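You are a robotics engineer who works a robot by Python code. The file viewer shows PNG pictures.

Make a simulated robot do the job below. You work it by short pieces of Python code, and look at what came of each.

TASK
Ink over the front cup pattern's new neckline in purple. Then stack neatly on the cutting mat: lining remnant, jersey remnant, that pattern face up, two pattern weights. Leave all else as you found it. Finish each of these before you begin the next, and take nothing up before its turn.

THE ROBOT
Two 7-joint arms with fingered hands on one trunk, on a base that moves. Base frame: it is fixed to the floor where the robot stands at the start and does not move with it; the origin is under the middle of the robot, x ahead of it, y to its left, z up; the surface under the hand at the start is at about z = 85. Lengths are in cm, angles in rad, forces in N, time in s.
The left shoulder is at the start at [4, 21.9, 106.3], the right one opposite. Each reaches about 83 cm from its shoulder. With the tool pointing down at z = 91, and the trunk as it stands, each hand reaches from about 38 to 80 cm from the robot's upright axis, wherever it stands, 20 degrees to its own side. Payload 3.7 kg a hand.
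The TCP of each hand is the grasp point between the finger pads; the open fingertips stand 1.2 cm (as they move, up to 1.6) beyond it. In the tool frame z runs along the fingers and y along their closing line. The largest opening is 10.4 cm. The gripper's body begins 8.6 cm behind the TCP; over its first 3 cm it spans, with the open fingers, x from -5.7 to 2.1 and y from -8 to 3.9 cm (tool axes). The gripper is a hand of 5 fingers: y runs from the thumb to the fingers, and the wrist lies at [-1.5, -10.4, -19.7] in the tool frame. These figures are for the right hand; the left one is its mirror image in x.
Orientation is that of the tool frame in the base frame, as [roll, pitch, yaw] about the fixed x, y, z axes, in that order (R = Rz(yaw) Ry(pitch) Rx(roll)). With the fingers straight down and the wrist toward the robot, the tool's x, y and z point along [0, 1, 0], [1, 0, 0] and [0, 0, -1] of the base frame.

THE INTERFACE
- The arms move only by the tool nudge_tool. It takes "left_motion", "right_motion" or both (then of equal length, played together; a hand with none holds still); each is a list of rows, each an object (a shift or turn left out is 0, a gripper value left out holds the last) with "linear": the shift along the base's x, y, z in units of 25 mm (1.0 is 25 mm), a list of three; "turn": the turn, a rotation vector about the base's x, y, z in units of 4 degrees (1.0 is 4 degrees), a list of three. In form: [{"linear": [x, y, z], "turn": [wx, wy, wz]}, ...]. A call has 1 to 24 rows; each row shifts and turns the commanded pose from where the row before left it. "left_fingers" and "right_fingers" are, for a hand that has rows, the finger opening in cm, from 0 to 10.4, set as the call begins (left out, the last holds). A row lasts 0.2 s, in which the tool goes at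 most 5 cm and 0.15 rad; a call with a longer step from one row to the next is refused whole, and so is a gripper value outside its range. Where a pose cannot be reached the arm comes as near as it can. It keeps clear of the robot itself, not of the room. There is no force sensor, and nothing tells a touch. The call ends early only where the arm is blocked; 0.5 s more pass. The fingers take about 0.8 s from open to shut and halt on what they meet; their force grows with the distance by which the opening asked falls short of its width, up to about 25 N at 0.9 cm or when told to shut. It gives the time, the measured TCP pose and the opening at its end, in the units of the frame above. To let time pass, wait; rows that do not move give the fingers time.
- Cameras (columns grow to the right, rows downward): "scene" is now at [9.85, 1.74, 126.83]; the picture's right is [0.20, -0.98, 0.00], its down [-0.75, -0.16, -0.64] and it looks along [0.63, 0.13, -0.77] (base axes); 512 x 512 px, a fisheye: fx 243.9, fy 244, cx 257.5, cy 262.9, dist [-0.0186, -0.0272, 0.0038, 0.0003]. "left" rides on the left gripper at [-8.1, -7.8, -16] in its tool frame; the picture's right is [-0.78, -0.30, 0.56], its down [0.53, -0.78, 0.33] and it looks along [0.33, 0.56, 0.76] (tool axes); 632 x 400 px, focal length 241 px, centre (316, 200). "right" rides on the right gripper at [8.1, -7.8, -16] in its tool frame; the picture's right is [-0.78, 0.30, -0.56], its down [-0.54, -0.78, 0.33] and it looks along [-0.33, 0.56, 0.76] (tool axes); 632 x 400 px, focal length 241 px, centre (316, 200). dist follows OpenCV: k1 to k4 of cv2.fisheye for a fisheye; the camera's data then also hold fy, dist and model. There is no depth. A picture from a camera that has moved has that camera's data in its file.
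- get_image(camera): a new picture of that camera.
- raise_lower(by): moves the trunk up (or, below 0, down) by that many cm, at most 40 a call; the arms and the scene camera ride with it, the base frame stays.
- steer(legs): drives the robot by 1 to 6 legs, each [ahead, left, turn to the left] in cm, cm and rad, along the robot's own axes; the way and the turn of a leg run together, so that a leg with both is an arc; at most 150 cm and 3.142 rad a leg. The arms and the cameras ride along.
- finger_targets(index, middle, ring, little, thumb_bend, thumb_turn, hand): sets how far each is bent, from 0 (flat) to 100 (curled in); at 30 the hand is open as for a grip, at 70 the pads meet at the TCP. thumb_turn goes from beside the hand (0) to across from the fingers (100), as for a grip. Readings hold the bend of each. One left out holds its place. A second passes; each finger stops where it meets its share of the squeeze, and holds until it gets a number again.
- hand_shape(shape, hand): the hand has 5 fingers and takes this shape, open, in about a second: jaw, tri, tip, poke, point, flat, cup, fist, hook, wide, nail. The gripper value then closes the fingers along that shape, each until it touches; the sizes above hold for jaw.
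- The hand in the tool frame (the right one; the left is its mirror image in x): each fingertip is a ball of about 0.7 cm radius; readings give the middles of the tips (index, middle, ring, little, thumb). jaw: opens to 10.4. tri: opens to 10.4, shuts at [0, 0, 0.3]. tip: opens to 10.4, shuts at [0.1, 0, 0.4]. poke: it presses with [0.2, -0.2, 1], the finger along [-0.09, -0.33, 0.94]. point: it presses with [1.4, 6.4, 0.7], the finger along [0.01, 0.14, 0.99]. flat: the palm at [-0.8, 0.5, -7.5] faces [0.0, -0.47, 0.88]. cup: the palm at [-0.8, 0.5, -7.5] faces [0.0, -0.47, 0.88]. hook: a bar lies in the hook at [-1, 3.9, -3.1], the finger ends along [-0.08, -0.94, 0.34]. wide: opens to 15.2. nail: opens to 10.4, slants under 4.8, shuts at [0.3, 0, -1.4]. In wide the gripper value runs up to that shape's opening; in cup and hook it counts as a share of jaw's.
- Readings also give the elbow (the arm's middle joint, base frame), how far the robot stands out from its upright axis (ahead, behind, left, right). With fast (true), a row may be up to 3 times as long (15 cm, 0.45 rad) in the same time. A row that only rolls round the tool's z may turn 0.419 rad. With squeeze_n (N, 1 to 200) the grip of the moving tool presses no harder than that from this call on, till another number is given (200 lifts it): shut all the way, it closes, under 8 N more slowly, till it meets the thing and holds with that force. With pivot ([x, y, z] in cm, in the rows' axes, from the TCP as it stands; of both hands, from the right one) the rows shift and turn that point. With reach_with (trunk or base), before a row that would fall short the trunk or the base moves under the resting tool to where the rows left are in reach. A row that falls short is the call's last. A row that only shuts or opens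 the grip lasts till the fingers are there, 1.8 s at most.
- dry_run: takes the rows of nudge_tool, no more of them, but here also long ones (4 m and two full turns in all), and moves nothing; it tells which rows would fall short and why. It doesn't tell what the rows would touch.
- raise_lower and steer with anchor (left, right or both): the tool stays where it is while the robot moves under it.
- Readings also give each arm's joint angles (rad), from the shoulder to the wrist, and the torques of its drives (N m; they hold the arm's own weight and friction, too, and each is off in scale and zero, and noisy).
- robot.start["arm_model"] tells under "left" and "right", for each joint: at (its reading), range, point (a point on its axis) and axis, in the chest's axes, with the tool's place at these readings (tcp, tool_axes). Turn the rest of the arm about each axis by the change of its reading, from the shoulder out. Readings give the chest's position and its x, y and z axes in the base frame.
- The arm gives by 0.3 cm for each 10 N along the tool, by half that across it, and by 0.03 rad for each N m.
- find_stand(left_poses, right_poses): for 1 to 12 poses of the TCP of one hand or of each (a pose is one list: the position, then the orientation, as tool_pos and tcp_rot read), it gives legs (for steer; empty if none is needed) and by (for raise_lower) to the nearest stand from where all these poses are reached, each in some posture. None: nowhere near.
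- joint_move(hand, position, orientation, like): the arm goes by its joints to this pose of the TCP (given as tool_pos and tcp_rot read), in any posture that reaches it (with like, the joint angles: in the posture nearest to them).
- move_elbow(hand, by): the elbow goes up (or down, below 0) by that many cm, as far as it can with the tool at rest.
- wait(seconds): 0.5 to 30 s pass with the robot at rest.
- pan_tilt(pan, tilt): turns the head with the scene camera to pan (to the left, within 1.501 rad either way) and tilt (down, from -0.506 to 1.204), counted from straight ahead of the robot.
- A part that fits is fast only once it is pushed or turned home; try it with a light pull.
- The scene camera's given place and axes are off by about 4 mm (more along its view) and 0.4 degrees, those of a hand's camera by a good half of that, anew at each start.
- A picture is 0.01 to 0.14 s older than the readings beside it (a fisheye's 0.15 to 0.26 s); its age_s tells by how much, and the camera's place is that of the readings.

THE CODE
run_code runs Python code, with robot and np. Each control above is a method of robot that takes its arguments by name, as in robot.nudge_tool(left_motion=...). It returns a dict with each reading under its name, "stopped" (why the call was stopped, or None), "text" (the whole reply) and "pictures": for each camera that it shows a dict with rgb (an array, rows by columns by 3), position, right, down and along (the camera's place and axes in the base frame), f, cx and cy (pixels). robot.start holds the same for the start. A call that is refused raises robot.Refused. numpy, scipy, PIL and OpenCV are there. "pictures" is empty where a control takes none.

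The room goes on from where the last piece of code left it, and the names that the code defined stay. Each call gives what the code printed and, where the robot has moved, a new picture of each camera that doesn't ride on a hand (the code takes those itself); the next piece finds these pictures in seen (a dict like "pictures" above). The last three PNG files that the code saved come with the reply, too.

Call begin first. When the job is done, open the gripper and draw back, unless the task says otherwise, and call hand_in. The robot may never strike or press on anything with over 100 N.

Request:
begin()

```text
The code runs in /workdir/runs/start0.
t: 0.0
left_tool_pos: [42.72, 34.87, 106.01]
left_tcp_rot: [-3.14, 0.003, 1.572]
left_grip_width: 10.36
left_shape: jaw
left_bend: [30.0, 30.0, 30.0, 30.0, 30.0, 97.0]
left_fingertips: [[-0.58, 5.87, 0.31], [1.09, 5.92, 0.41], [2.82, 6.09, 0.01], [4.28, 5.71, -1.92], [0.07, -5.94, 0.14]]
left_joint angles: [1.237, 1.075, -0.375, 1.97, 1.279, -1.967, 0.576]
left_joint torques: [7.92, 4.67, 5.09, -0.2, -0.53, 0.78, -0.03]
left_elbow: [19.67, 49.61, 102.82]
right_tool_pos: [51.41, -8.38, 102.15]
right_tcp_rot: [-3.14, -0.001, 1.571]
right_grip_width: 10.35
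right_shape: jaw
right_bend: [30.0, 30.0, 30.0, 30.0, 30.0, 97.0]
right_fingertips: [[0.56, 5.84, 0.31], [-1.14, 5.92, 0.31], [-2.82, 5.89, 0.08], [-4.25, 5.75, -1.86], [0.02, -5.93, 0.16]]
right_joint angles: [1.559, 0.445, -1.023, 1.772, -2.124, 1.869, -2.068]
right_joint torques: [11.79, -0.38, 5.42, -0.84, -0.96, -0.43, -0.16]
right_elbow: [33.7, -34.11, 106.94]
trunk travel left (down, up): [-30.0, 17.1]
robot x, y, heading: [0.14, -0.02, -0.002]
stands out: [59.0, 39.8, 57.4, 41.2]
chest position: [0.15, 0.18, 106.33]
chest axes: [[1.0, 0.0, -0.0017], [0.0, 1.0, -0.0012], [0.0017, 0.0012, 1.0]]
head pan, tilt: [0.204, 0.871]
at 0 s; pictures: scene
```

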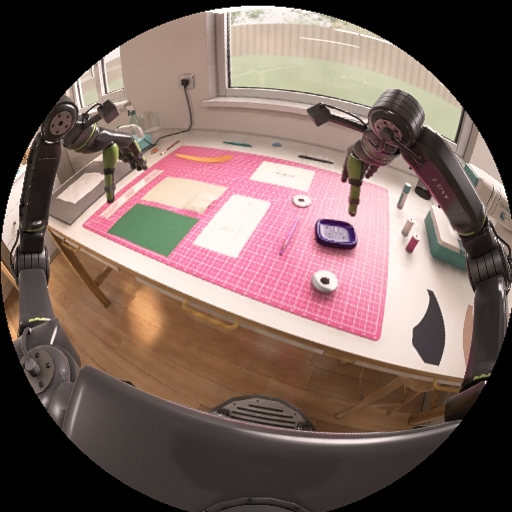

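```python
from PIL import Image
import cv2, json
print(robot.start.keys())
print(robot.start['arm_model'])
pics={}
for c in ['scene','left','right']:
    r=robot.get_image(camera=c)
    p=r['pictures'][c]; pics[c]=p
    print(c,{k:v for k,v in p.items() if k!='rgb'})
    im=Image.fromarray(p['rgb'])
    if c=='scene':
        im=im.crop((40,90,490,390)).resize((1800,1200),Image.LANCZOS)
    else:
        im=im.resize((1580,1000),Image.LANCZOS)
    im.save(c+'.png')
```

```text
dict_keys(['stopped', 'text', 't', 'left_tool_pos', 'left_tcp_rot', 'left_grip_width', 'left_shape', 'left_bend', 'left_fingertips', 'left_joint angles', 'left_joint torques', 'left_elbow', 'right_tool_pos', 'right_tcp_rot', 'right_grip_width', 'right_shape', 'right_bend', 'right_fingertips', 'right_joint angles', 'right_joint torques', 'right_elbow', 'trunk travel left (down, up)', 'robot x, y, heading', 'stands out', 'chest position', 'chest axes', 'head pan, tilt', 'pictures', 'arm_model'])
{'left': {'at': [1.23796, 1.0753, -0.37455, 1.971, 1.2788, -1.96681, 0.57666], 'range': [[-1.15192, 2.96706], [-0.40143, 2.56563], [-2.56563, 2.56563], [0.03491, 2.51327], [-2.86234, 2.86234], [-2.00713, 2.00713], [-3.00197, 3.00197]], 'point': [[3.82, 14.93, 0.08], [3.82, 21.79, 0.09], [8.1, 30.16, -1.37], [19.3, 49.35, -3.23], [24.19, 46.11, 4.35], [31.83, 36.08, 19.75], [35.15, 36.08, 15.37]], 'axis': [[0.0, -1.0, -0.0012], [0.3251, -0.0011, 0.9457], [-0.4496, -0.8799, 0.1535], [0.6554, -0.4417, -0.6127], [-0.3837, 0.5039, -0.7738], [-0.4344, -0.838, -0.3303], [-0.6038, -0.0012, 0.7971]], 'slides': [False, False, False, False, False, False, False], 'tcp': [42.33, 34.61, 0.05], 'tool_axes': [[-0.0001, 1.0, 0.0013], [1.0, 0.0001, 0.0025], [0.0025, 0.0013, -1.0]]}, 'right': {'at': [1.55928, 0.44576, -1.02241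, 1.77099, -2.12494, 1.86855, -2.06752], 'range': [[-1.15192, 2.96706], [-0.40143, 2.56563], [-2.56563, 2.56563], [0.03491, 2.51327], [-2.86234, 2.86234], [-2.00713, 2.00713], [-3.00197, 3.00197]], 'point': [[3.82, -15.19, 0.05], [3.82, -22.04, 0.04], [12.41, -26.14, -0.05], [33.19, -34.18, 0.78], [36.85, -26.85, 5.75], [40.56, -10.13, 15.9], [43.87, -10.13, 11.52]], 'axis': [[0.0, -1.0, -0.0012], [-0.0098, 0.0012, -1.0], [0.9022, -0.4311, -0.0094], [-0.2164, -0.4714, 0.8549], [0.1862, 0.8397, 0.5102], [-0.7011, 0.4773, -0.5297], [0.6034, 0.0013, -0.7975]], 'slides': [False, False, False, False, False, False, False], 'tcp': [51.04, -8.6, -3.8], 'tool_axes': [[-0.0001, 1.0, 0.0016], [1.0, 0.0001, 0.0019], [0.0019, 0.0016, -1.0]]}}
scene {'position': array([  9.85,   1.74, 126.83]), 'right': array([ 2.027e-01, -9.792e-01,  8.000e-04]), 'down': array([-0.75  , -0.1558, -0.6428]), 'along': array([ 0.6296,  0.1297, -0.766 ]), 'f': 243.9, 'cx': 257.5, 'cy': 262.9, 'fy': 244.0, 'dist': array([-0.0186, -0.0272,  0.0038,  0.0003]), 'model': 'fisheye', 'age_s': 0.201}
left {'position': array([ 34.92,  26.79, 121.86]), 'right': array([-0.2967, -0.7773, -0.5549]), 'down': array([-0.7777,  0.5338, -0.3318]), 'along': array([ 0.5541,  0.3331, -0.7629]), 'f': 240.7, 'cx': 316.0, 'cy': 200.0, 'age_s': 0.035}
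right {'position': array([ 43.64,  -0.43, 118.17]), 'right': array([ 0.2971, -0.7758,  0.5565]), 'down': array([-0.7775, -0.5349, -0.3307]), 'along': array([ 0.5543, -0.3344, -0.7622]), 'f': 240.7, 'cx': 316.0, 'cy': 200.0, 'age_s': 0.045}
at 0 s; pictures: scene.png, left.png, right.png
```

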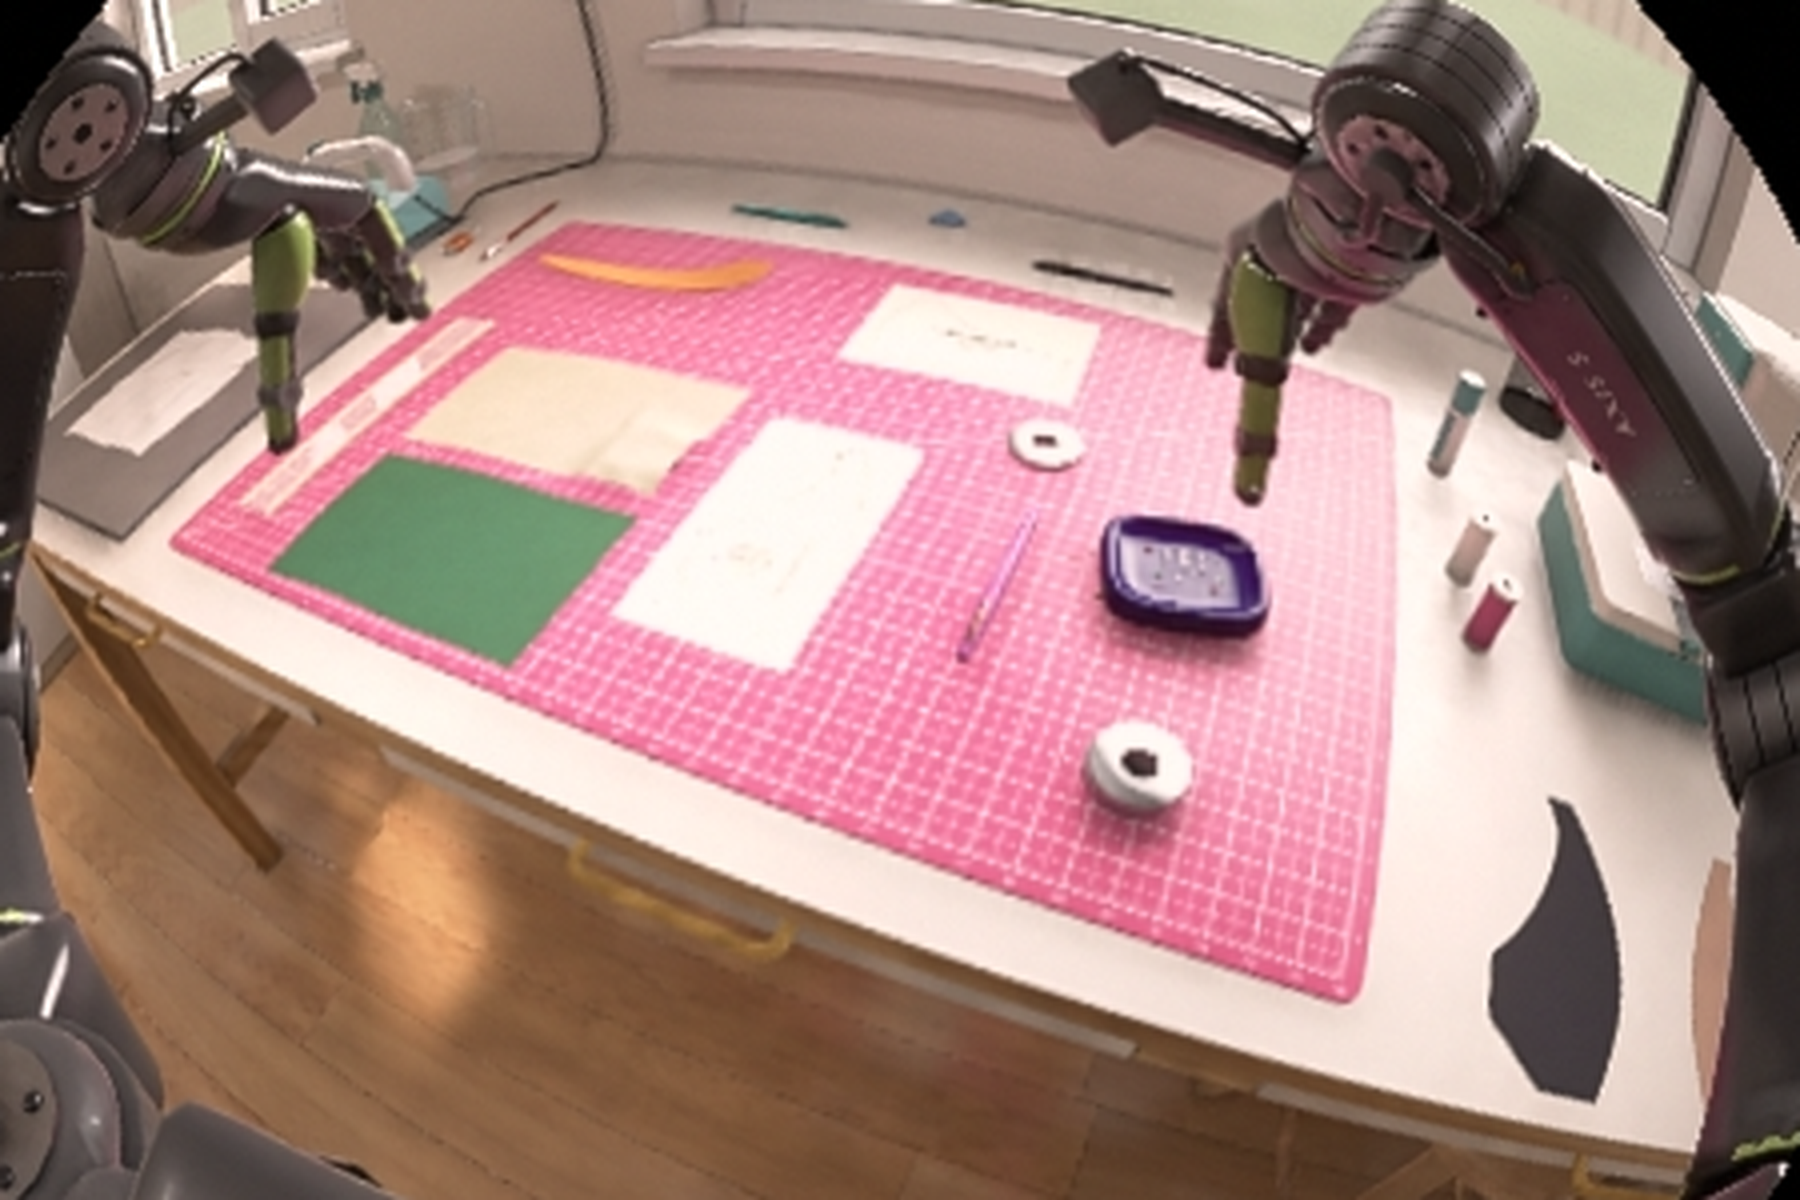

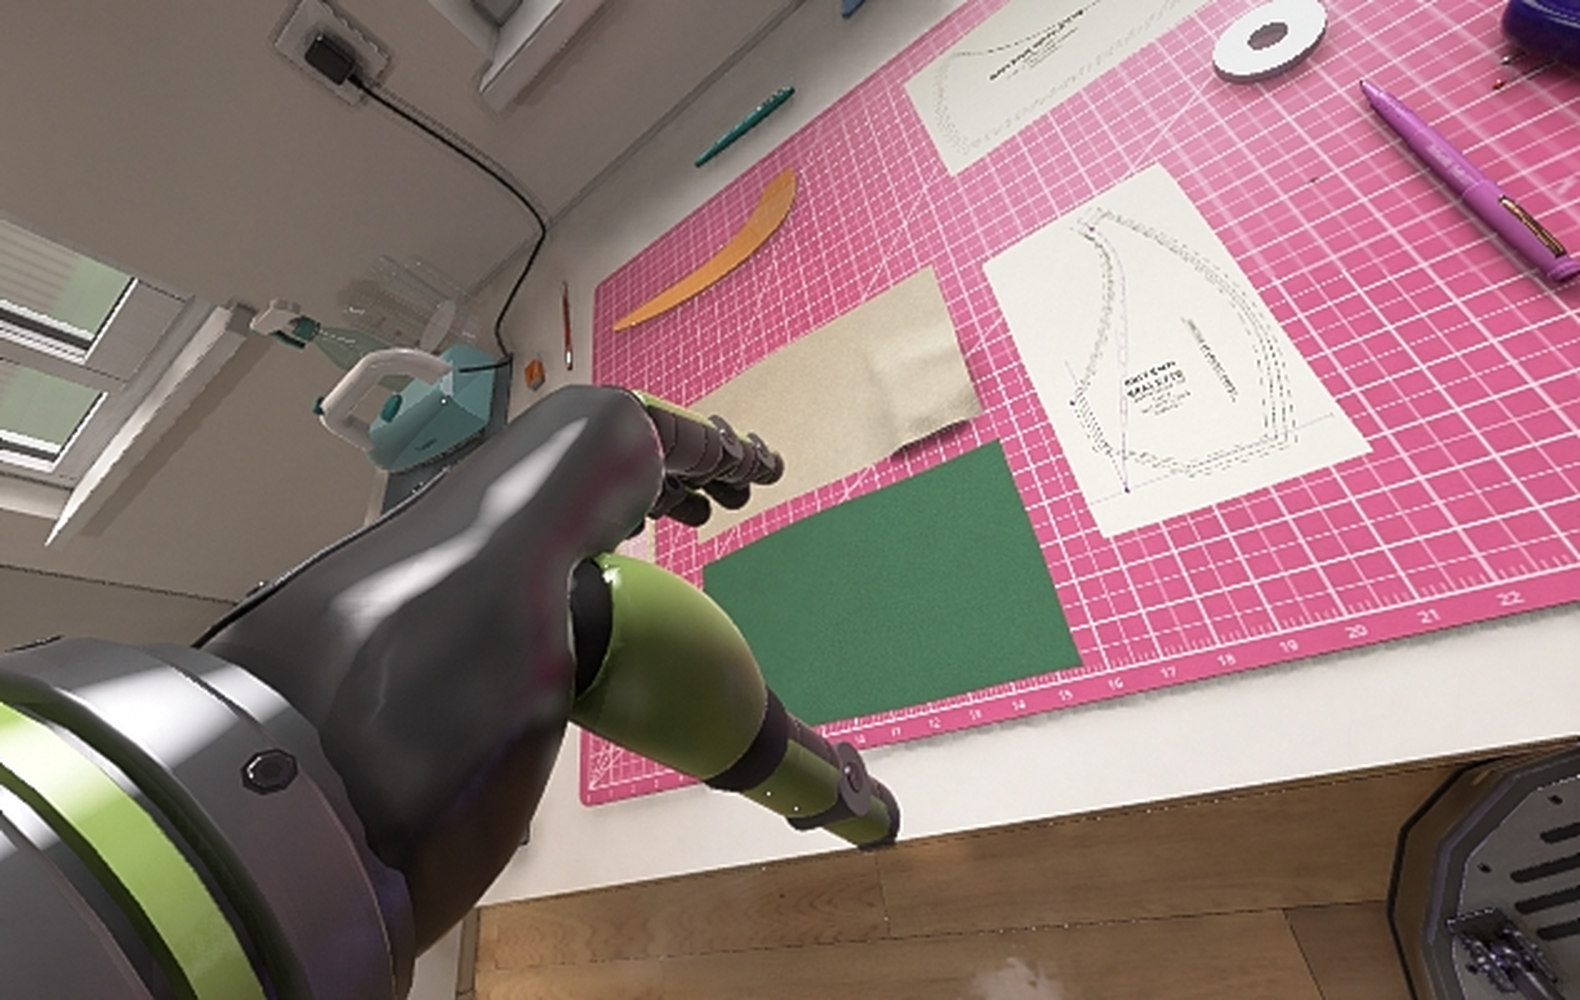

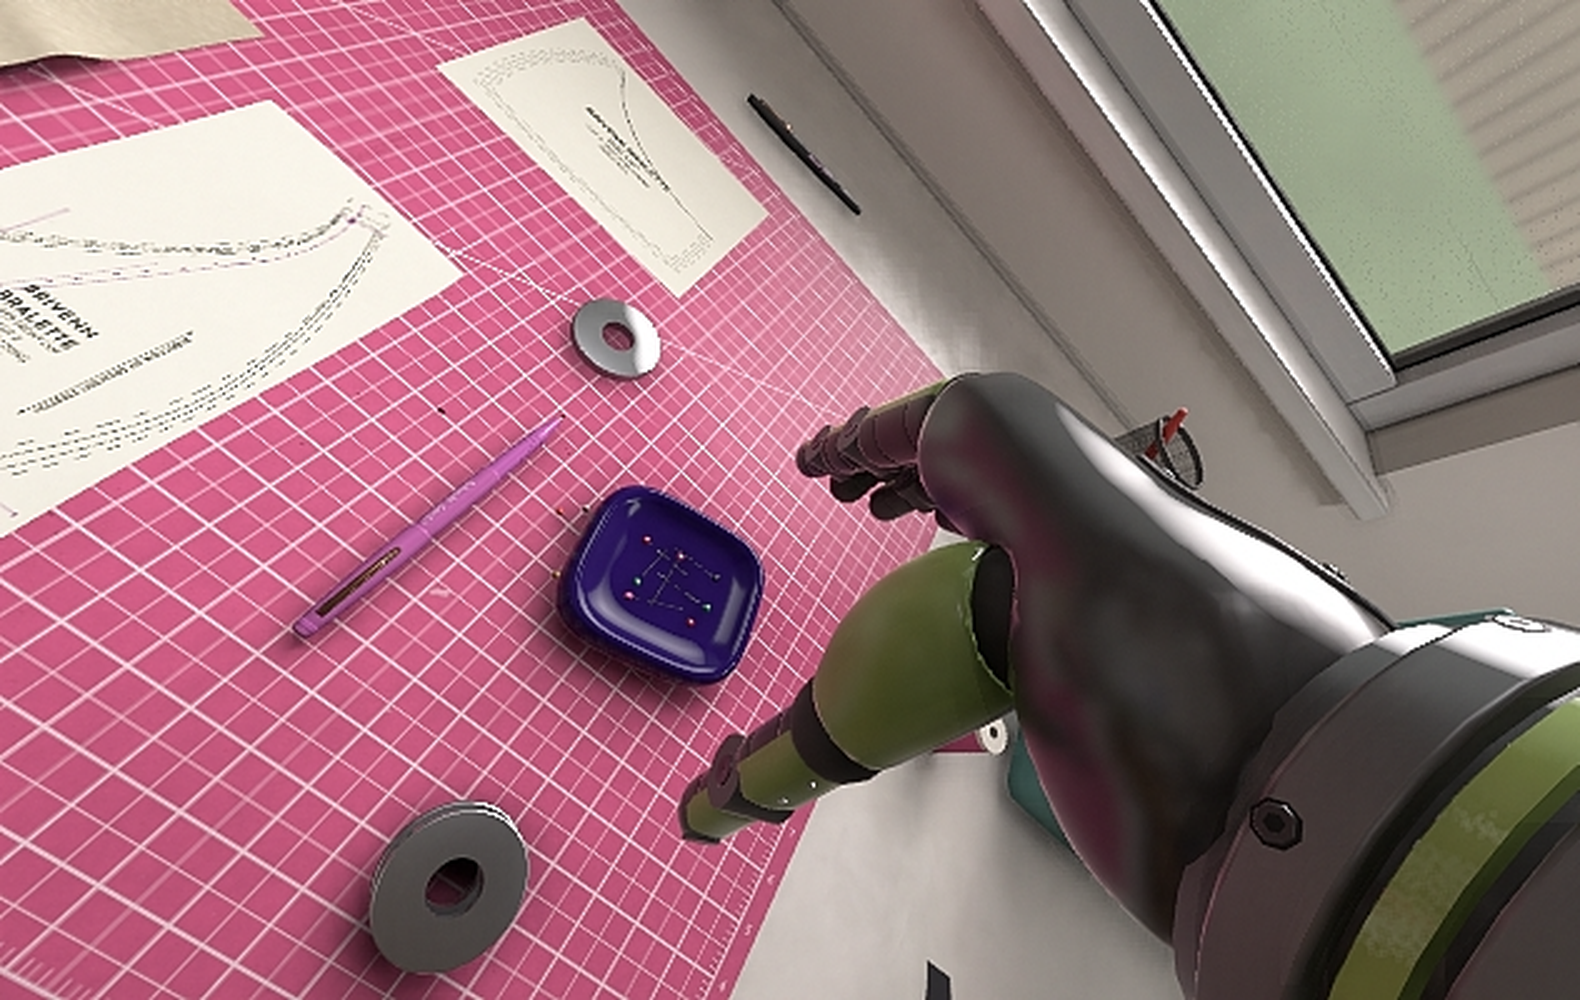

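```python
from scipy.spatial.transform import Rotation as Rot
from PIL import ImageDraw
import pickle, time
def proj(p,P):
    P=np.asarray(P,float); d=P-p['position']
    x=d@p['right']; y=d@p['down']; z=d@p['along']
    if p.get('model')=='fisheye':
        r=np.hypot(x,y); th=np.arctan2(r,z); k=p['dist']
        td=th*(1+k[0]*th**2+k[1]*th**4+k[2]*th**6+k[3]*th**8)
        s=td/np.maximum(r,1e-9)
        return np.stack([p['cx']+p['f']*x*s,p['cy']+p['fy']*y*s],-1)
    z=np.where(z>1e-3,z,np.nan)
    return np.stack([p['cx']+p['f']*x/z,p['cy']+p['f']*y/z],-1)
def ray(p,uv):
    uv=np.asarray(uv,float)
    x=(uv[...,0]-p['cx'])/p['f']; y=(uv[...,1]-p['cy'])/p.get('fy',p['f'])
    if p.get('model')=='fisheye':
        td=np.hypot(x,y); th=td.copy(); k=p['dist']
        for _ in range(30):
            th=td/(1+k[0]*th**2+k[1]*th**4+k[2]*th**6+k[3]*th**8)
        s=np.sin(th)/np.maximum(td,1e-9); v=np.stack([x*s,y*s,np.cos(th)],-1)
    else:
        v=np.stack([x,y,np.ones_like(x)],-1)
    d=v@np.array([p['right'],p['down'],p['along']])
    return d/np.linalg.norm(d,axis=-1,keepdims=True)
def onz(p,uv,z):
    d=ray(p,uv); t=(z-p['position'][2])/d[...,2]
    return p['position']+d*t[...,None]
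def tri(obs):
    A=np.zeros((3,3)); b=np.zeros(3)
    for p,uv in obs:
        d=ray(p,uv); M=np.eye(3)-np.outer(d,d); A+=M; b+=M@p['position']
    X=np.linalg.solve(A,b)
    return X,[np.round(proj(p,X)-uv,1) for p,uv in obs]
def ortho(p,x0,x1,y0,y1,z,s=20,grid=5,raw=False):
    # up = +x, left = +y
    H=int(round((x1-x0)*s)); W=int(round((y1-y0)*s))
    X=x1-(np.arange(H))/s; Y=y1-(np.arange(W))/s
    XX,YY=np.meshgrid(X,Y,indexing='ij')
    uv=proj(p,np.stack([XX,YY,np.full_like(XX,z)],-1))
    uv=np.nan_to_num(uv,nan=-10).astype(np.float32)
    im=cv2.remap(p['rgb'],uv[...,0],uv[...,1],cv2.INTER_CUBIC)
    if raw: return im
    im=np.ascontiguousarray(im)
    if grid:
        for x in np.arange(np.ceil(x0/grid)*grid,x1+1e-6,grid):
            r=int(round((x1-x)*s)); cv2.putText(im,'%g'%x,(2,r-2),0,0.5,(0,255,255),1); cv2.line(im,(0,r),(25,r),(0,255,255),1)
            for y in np.arange(np.ceil(y0/grid)*grid,y1+1e-6,grid):
                c=int(round((y1-y)*s)); cv2.drawMarker(im,(c,r),(0,120,255),cv2.MARKER_CROSS,7,1)
        for y in np.arange(np.ceil(y0/grid)*grid,y1+1e-6,grid):
            c=int(round((y1-y)*s)); cv2.putText(im,'%g'%y,(c+2,14),0,0.5,(0,255,255),1); cv2.line(im,(c,0),(c,20),(0,255,255),1)
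    return im
def save(im,name,scale=1):
    im=Image.fromarray(im)
    if scale!=1: im=im.resize((int(im.width*scale),int(im.height*scale)),Image.LANCZOS)
    im.save(name+'.png')
P0=dict(pics)
L,Rr=pics['left'],pics['right']
for a,b in [((1160,161),(273,100)) ,((983,266),(273,100)),((1160,161),(461,273)),((956,176),(681,297)),((956,176),(438,66)),((1361,81),(563,414)),((934,264),(262,37))]:
    print(a,b,tri([(L,np.array(a)/2.5-0.3),(Rr,np.array(b)/2.5-0.3)]))
for c in pics: save(ortho(pics[c],25,95,-45,70,85.2,s=14),'o'+c)
```

```text
(1160, 161) (273, 100) (array([59.63172448, 13.86985103, 96.00130599]), [array([-6.7, -9.1]), array([-7.2, 14. ])])
(983, 266) (273, 100) (array([69.22500843, 21.29940208, 85.77053822]), [array([-0.9, -1. ]), array([-0.7,  1.9])])
(1160, 161) (461, 273) (array([66.68283765,  9.45106757, 86.23682539]), [array([-0.7, -0.7]), array([-0.5,  1.1])])
(956, 176) (681, 297) (array([149.59470327,   1.23360512,  20.82051295]), [array([10.3,  3.6]), array([  0.3, -11.4])])
(956, 176) (438, 66) (array([78.79663795, 18.56921344, 86.05260266]), [array([-0.9, -1.2]), array([-0.8,  1.9])])
(1361, 81) (563, 414) (array([62.43236995,  0.78020126, 86.45857239]), [array([-0.9, -0.7]), array([-0.5,  1.1])])
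(934, 264) (262, 37) (array([72.1244118 , 23.90147377, 86.09179668]), [array([-0.6, -0.7]), array([-0.4,  1.4])])
at 0 s; pictures: oscene.png, oleft.png, oright.png
```

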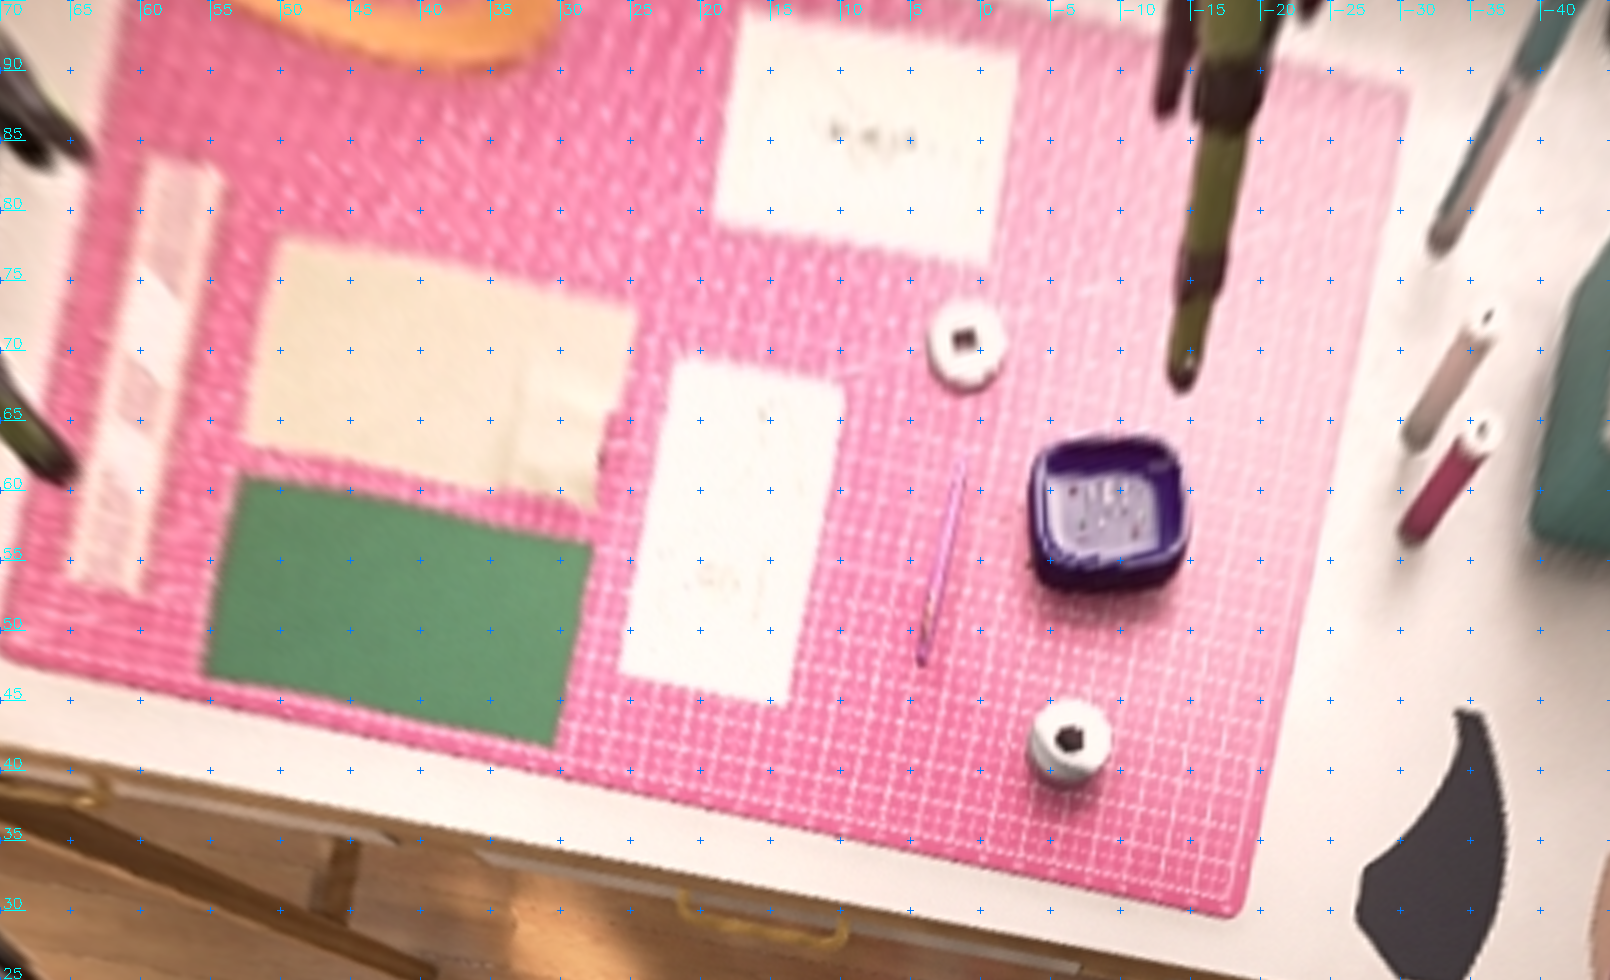

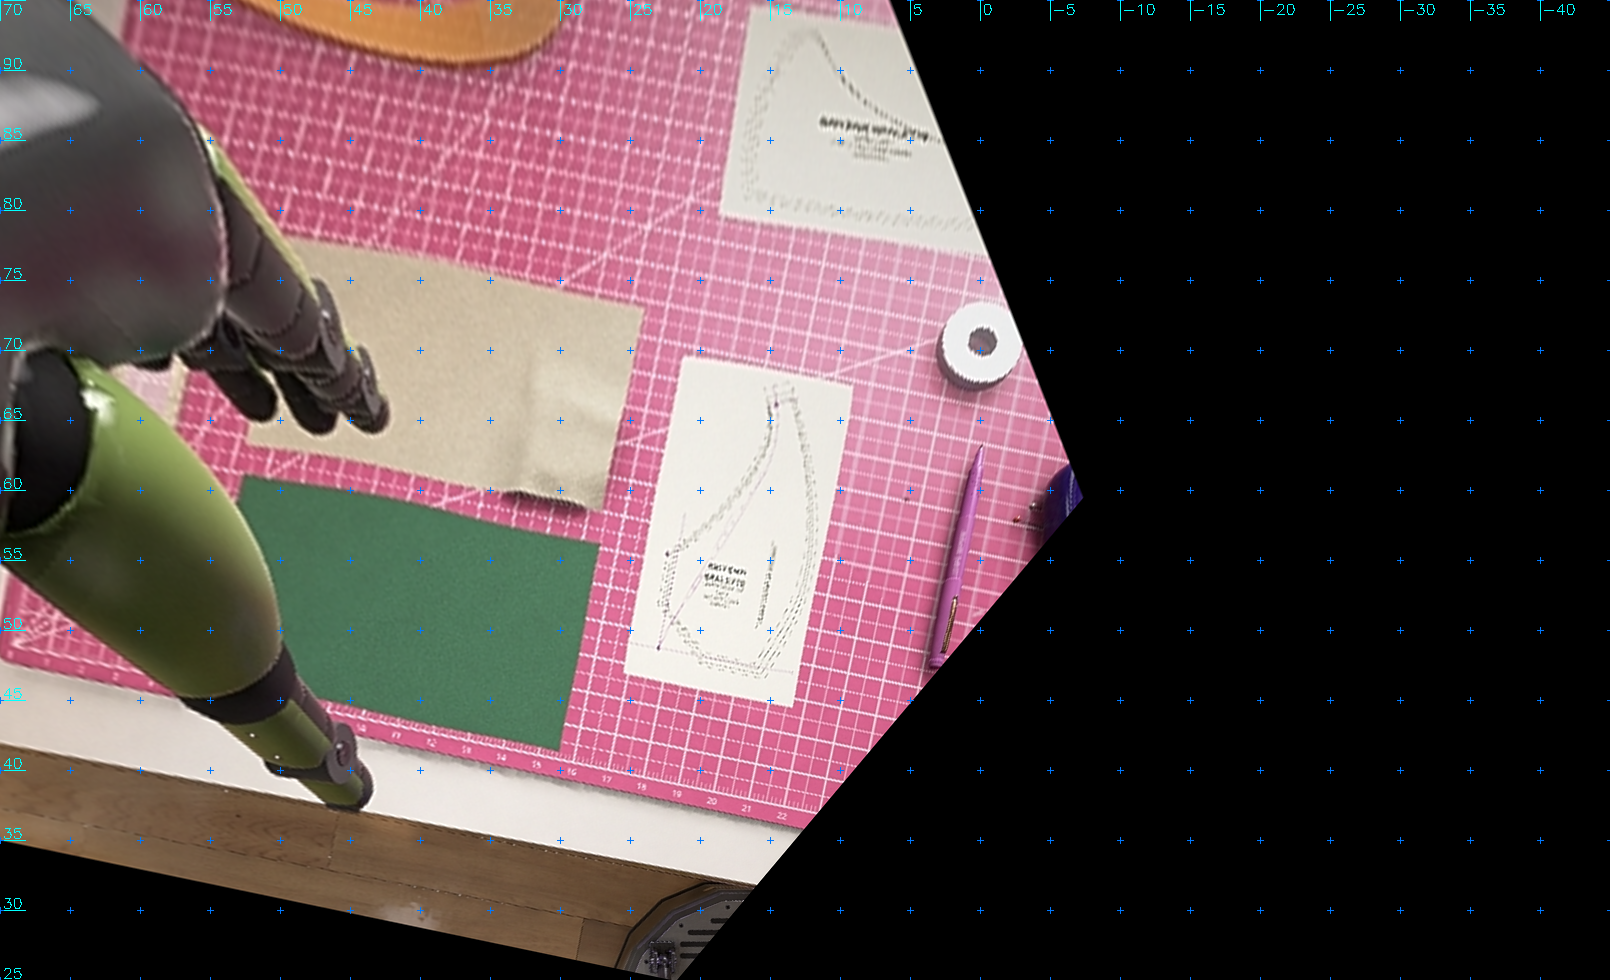

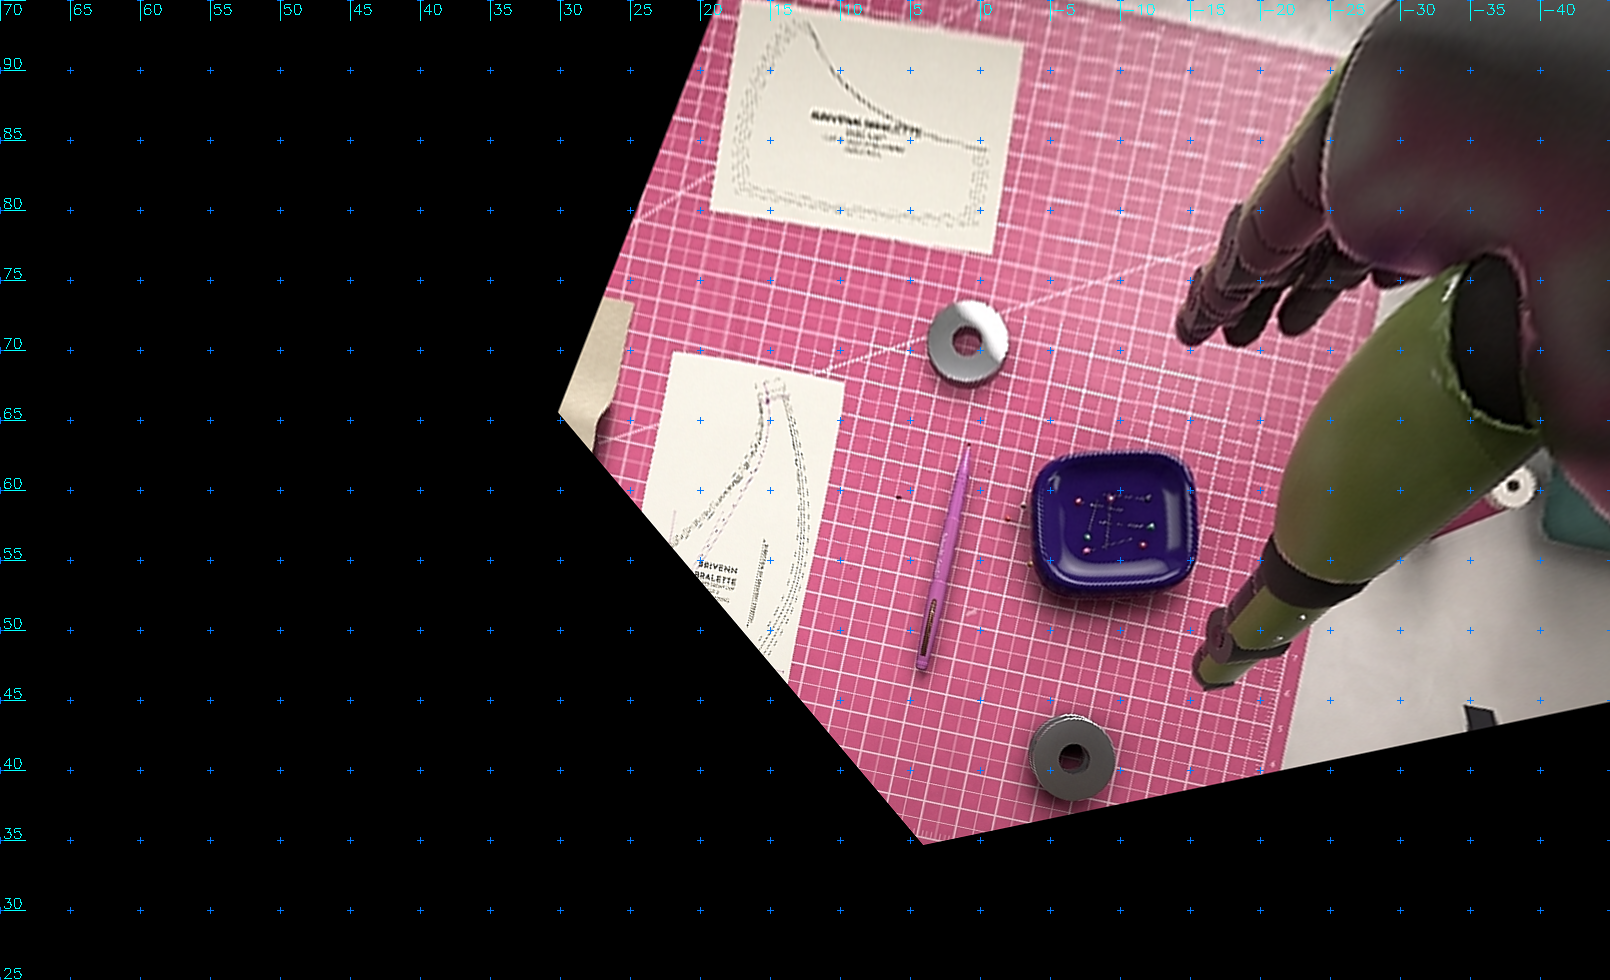

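```python
S={'r':robot.get_image(camera='scene')}
def upd(r):
    S['r']=r; return r
def pose(h,r=None):
    r=r or S['r']
    return np.array(r[h+'_tool_pos'],float), Rot.from_euler('xyz',r[h+'_tcp_rot']).as_matrix()
R0=np.array([[0,1,0],[1,0,0],[0,0,-1.]]).T
def Rz(d): return Rot.from_euler('z',d,degrees=True).as_matrix()
def Ry(d): return Rot.from_euler('y',d,degrees=True).as_matrix()
def Rx(d): return Rot.from_euler('x',d,degrees=True).as_matrix()
def Rax(a,d): a=np.array(a,float); return Rot.from_rotvec(a/np.linalg.norm(a)*np.radians(d)).as_matrix()
def mkrows(p0,Ra,p1,Rb,step=2.5,astep=0.1,n=None):
    dp=np.array(p1,float)-p0; rv=Rot.from_matrix(Rb@Ra.T).as_rotvec()
    if n is None: n=max(1,int(np.ceil(np.linalg.norm(dp)/step-1e-9)),int(np.ceil(np.linalg.norm(rv)/astep-1e-9)))
    return [{'linear':(dp/n/2.5).tolist(),'turn':(np.degrees(rv)/n/4).tolist()} for _ in range(n)]
def rep(h,r=None):
    r=r or S['r']
    print(h,r[h+'_tool_pos'],r[h+'_tcp_rot'],'w',r[h+'_grip_width'],'q',r[h+'_joint angles'],'elb',r[h+'_elbow'],'stop',r['stopped'])
def go(h,p=None,R=None,step=2.5,astep=0.1,fing=None,quiet=False,**kw):
    p0,Ra=pose(h)
    p=p0 if p is None else np.array(p,float); R=Ra if R is None else R
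    rows=mkrows(p0,Ra,p,R,step,astep)
    for i in range(0,len(rows),24):
        a={h+'_motion':rows[i:i+24]}; a.update(kw)
        if fing is not None: a[h+'_fingers']=fing
        r=upd(robot.nudge_tool(**a))
        if r['stopped']: break
    p1,Rb=pose(h)
    if not quiet or r['stopped']:
        rep(h); print('  err',np.round(p1-p,2),round(np.degrees(Rot.from_matrix(Rb@R.T).magnitude()),2))
    return r
def dry(h,p,R):
    p0,Ra=pose(h)
    rows=mkrows(p0,Ra,p,R,n=12)
    r=robot.dry_run(**{h+'_motion':rows}); return r['text']
ALL=[]
def shot(c):
    r=upd(robot.get_image(camera=c)); p=r['pictures'][c]
    p['cam']=c; p['r']={k:v for k,v in r.items() if k not in('pictures','text')}
    ALL.append(p); p['i']=len(ALL)-1
    return p
CAMT={}
for h in ['left','right']:
    p,R=pose(h); c=pics[h]
    CAMT[h]=(R.T@(c['position']-p), R.T@np.array([c['right'],c['down'],c['along']]).T)
    print(h,CAMT[h])
print(dry('left',[56,26,92],R0))
print(S['r']['text'])
```

```text
Traceback (most recent call last):
  File "code3", line 45, in <module>
    p,R=pose(h); c=pics[h]
        ~~~~^^^
  File "code3", line 7, in pose
    return np.array(r[h+'_tool_pos'],float), Rot.from_euler('xyz',r[h+'_tcp_rot']).as_matrix()
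                    ~^^^^^^^^^^^^^^^
KeyError: 'left_tool_pos'
at 0 s; pictures: none, as the robot has not moved
```

```python
print(S['r'].keys(), S['r']['text'])
S['r']=robot.wait(seconds=0.5)
print(S['r']['text'])
def shot(c):
    r=robot.get_image(camera=c); p=r['pictures'][c]
    p['cam']=c; p['r']={k:v for k,v in S['r'].items() if k not in('pictures','text')}
    ALL.append(p); p['i']=len(ALL)-1
    return p
CAMT={}
for h in ['left','right']:
    p,R=pose(h); c=pics[h]
    CAMT[h]=(R.T@(c['position']-p), R.T@np.array([c['right'],c['down'],c['along']]).T)
    print(h,CAMT[h])
print(dry('left',[56,26,92],R0))
```

```text
dict_keys(['stopped', 'text', 'taken', 'pictures']) taken
t: 0.5
left_tool_pos: [42.75, 34.86, 105.98]
left_tcp_rot: [-3.14, 0.003, 1.572]
left_grip_width: 10.36
left_shape: jaw
left_bend: [30.0, 30.0, 30.0, 30.0, 30.0, 97.0]
left_fingertips: [[-0.58, 5.87, 0.31], [1.09, 5.92, 0.41], [2.82, 6.09, 0.01], [4.28, 5.71, -1.92], [0.07, -5.94, 0.14]]
left_joint angles: [1.237, 1.075, -0.375, 1.97, 1.279, -1.965, 0.576]
left_joint torques: [7.9, 3.96, 4.82, -0.45, -0.52, 0.75, -0.04]
left_elbow: [19.67, 49.61, 102.82]
right_tool_pos: [51.45, -8.4, 102.13]
right_tcp_rot: [-3.139, 0.001, 1.571]
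right_grip_width: 10.35
right_shape: jaw
right_bend: [30.0, 30.0, 30.0, 30.0, 30.0, 97.0]
right_fingertips: [[0.56, 5.84, 0.31], [-1.14, 5.92, 0.31], [-2.82, 5.89, 0.08], [-4.25, 5.75, -1.86], [0.02, -5.93, 0.16]]
right_joint angles: [1.56, 0.445, -1.023, 1.768, -2.124, 1.869, -2.07]
right_joint torques: [12.08, -0.92, 5.51, -1.42, -0.92, -0.37, -0.16]
right_elbow: [33.33, -34.07, 107.01]
trunk travel left (down, up): [-30.0, 17.1]
robot x, y, heading: [0.14, -0.02, -0.002]
stands out: [59.0, 39.8, 57.4, 41.2]
chest position: [0.15, 0.18, 106.33]
chest axes: [[1.0, 0.0, -0.0017], [0.0, 1.0, -0.0012], [0.0017, 0.0012, 1.0]]
head pan, tilt: [0.204, 0.871]
left (array([ -8.10817305,  -7.86495073, -15.84324082]), array([[-0.77527411,  0.5357287 ,  0.33472   ],
       [-0.29674755, -0.77653005,  0.55571328],
       [ 0.55770165,  0.33143147,  0.76101518]]))
right (array([  7.95554654,  -7.84995708, -16.02766524]), array([[-0.77641661, -0.53441067, -0.33375052],
       [ 0.29550019, -0.77674754,  0.556207  ],
       [-0.55649186,  0.33324953,  0.76109464]]))
every row is in reach
left fingertips at the last pose, as now bent (base frame): [[61.6, 25.3, 91.8], [61.7, 27.0, 91.7], [61.8, 28.7, 92.1], [61.5, 30.2, 94.0], [49.9, 25.9, 91.9]]
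at 1 s; pictures: scene
```

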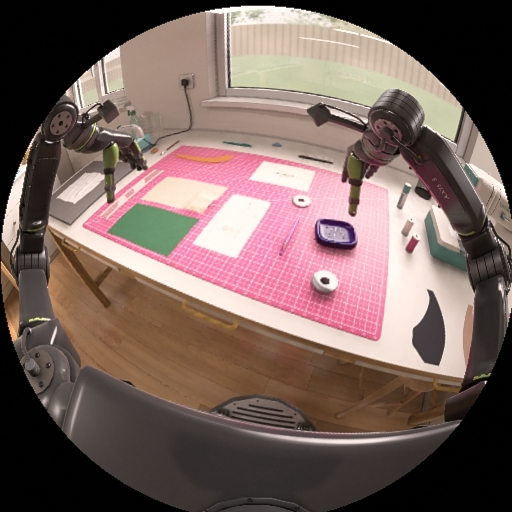

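```python
r=upd(robot.raise_lower(by=10)); rep('left'); rep('right')
go('left',[60,28,100],R0)
a=shot('left')
go('left',[62,27,91],R0)
b=shot('left')
save(a['rgb'],'a',2.5); save(b['rgb'],'b',2.5)
save(ortho(b,43,72,5,30,86,s=45),'c')
```

```text
left [42.62, 34.77, 115.92] [-3.14, 0.003, 1.572] w 10.36 q [1.236, 1.079, -0.374, 1.974, 1.283, -1.967, 0.579] elb [19.59, 49.43, 112.73] stop None
right [51.33, -8.39, 112.19] [-3.139, 0.001, 1.571] w 10.35 q [1.557, 0.447, -1.021, 1.775, -2.124, 1.871, -2.066] elb [33.77, -34.05, 116.96] stop None
left [60.03, 27.82, 100.25] [3.14, -0.007, 1.568] w 10.37 q [1.14, 0.756, -0.771, 1.571, 0.866, -1.489, 0.529] elb [26.26, 42.6, 107.7] stop None
  err [ 0.03 -0.18  0.25] 0.44
left [61.85, 27.05, 90.99] [3.14, 0.001, 1.57] w 10.37 q [0.988, 0.709, -0.81, 1.478, 0.764, -1.286, 0.534] elb [25.54, 41.38, 103.67] stop None
  err [-0.15  0.05 -0.01] 0.12
at 7 s; pictures: scene, a.png, b.png, c.png
```

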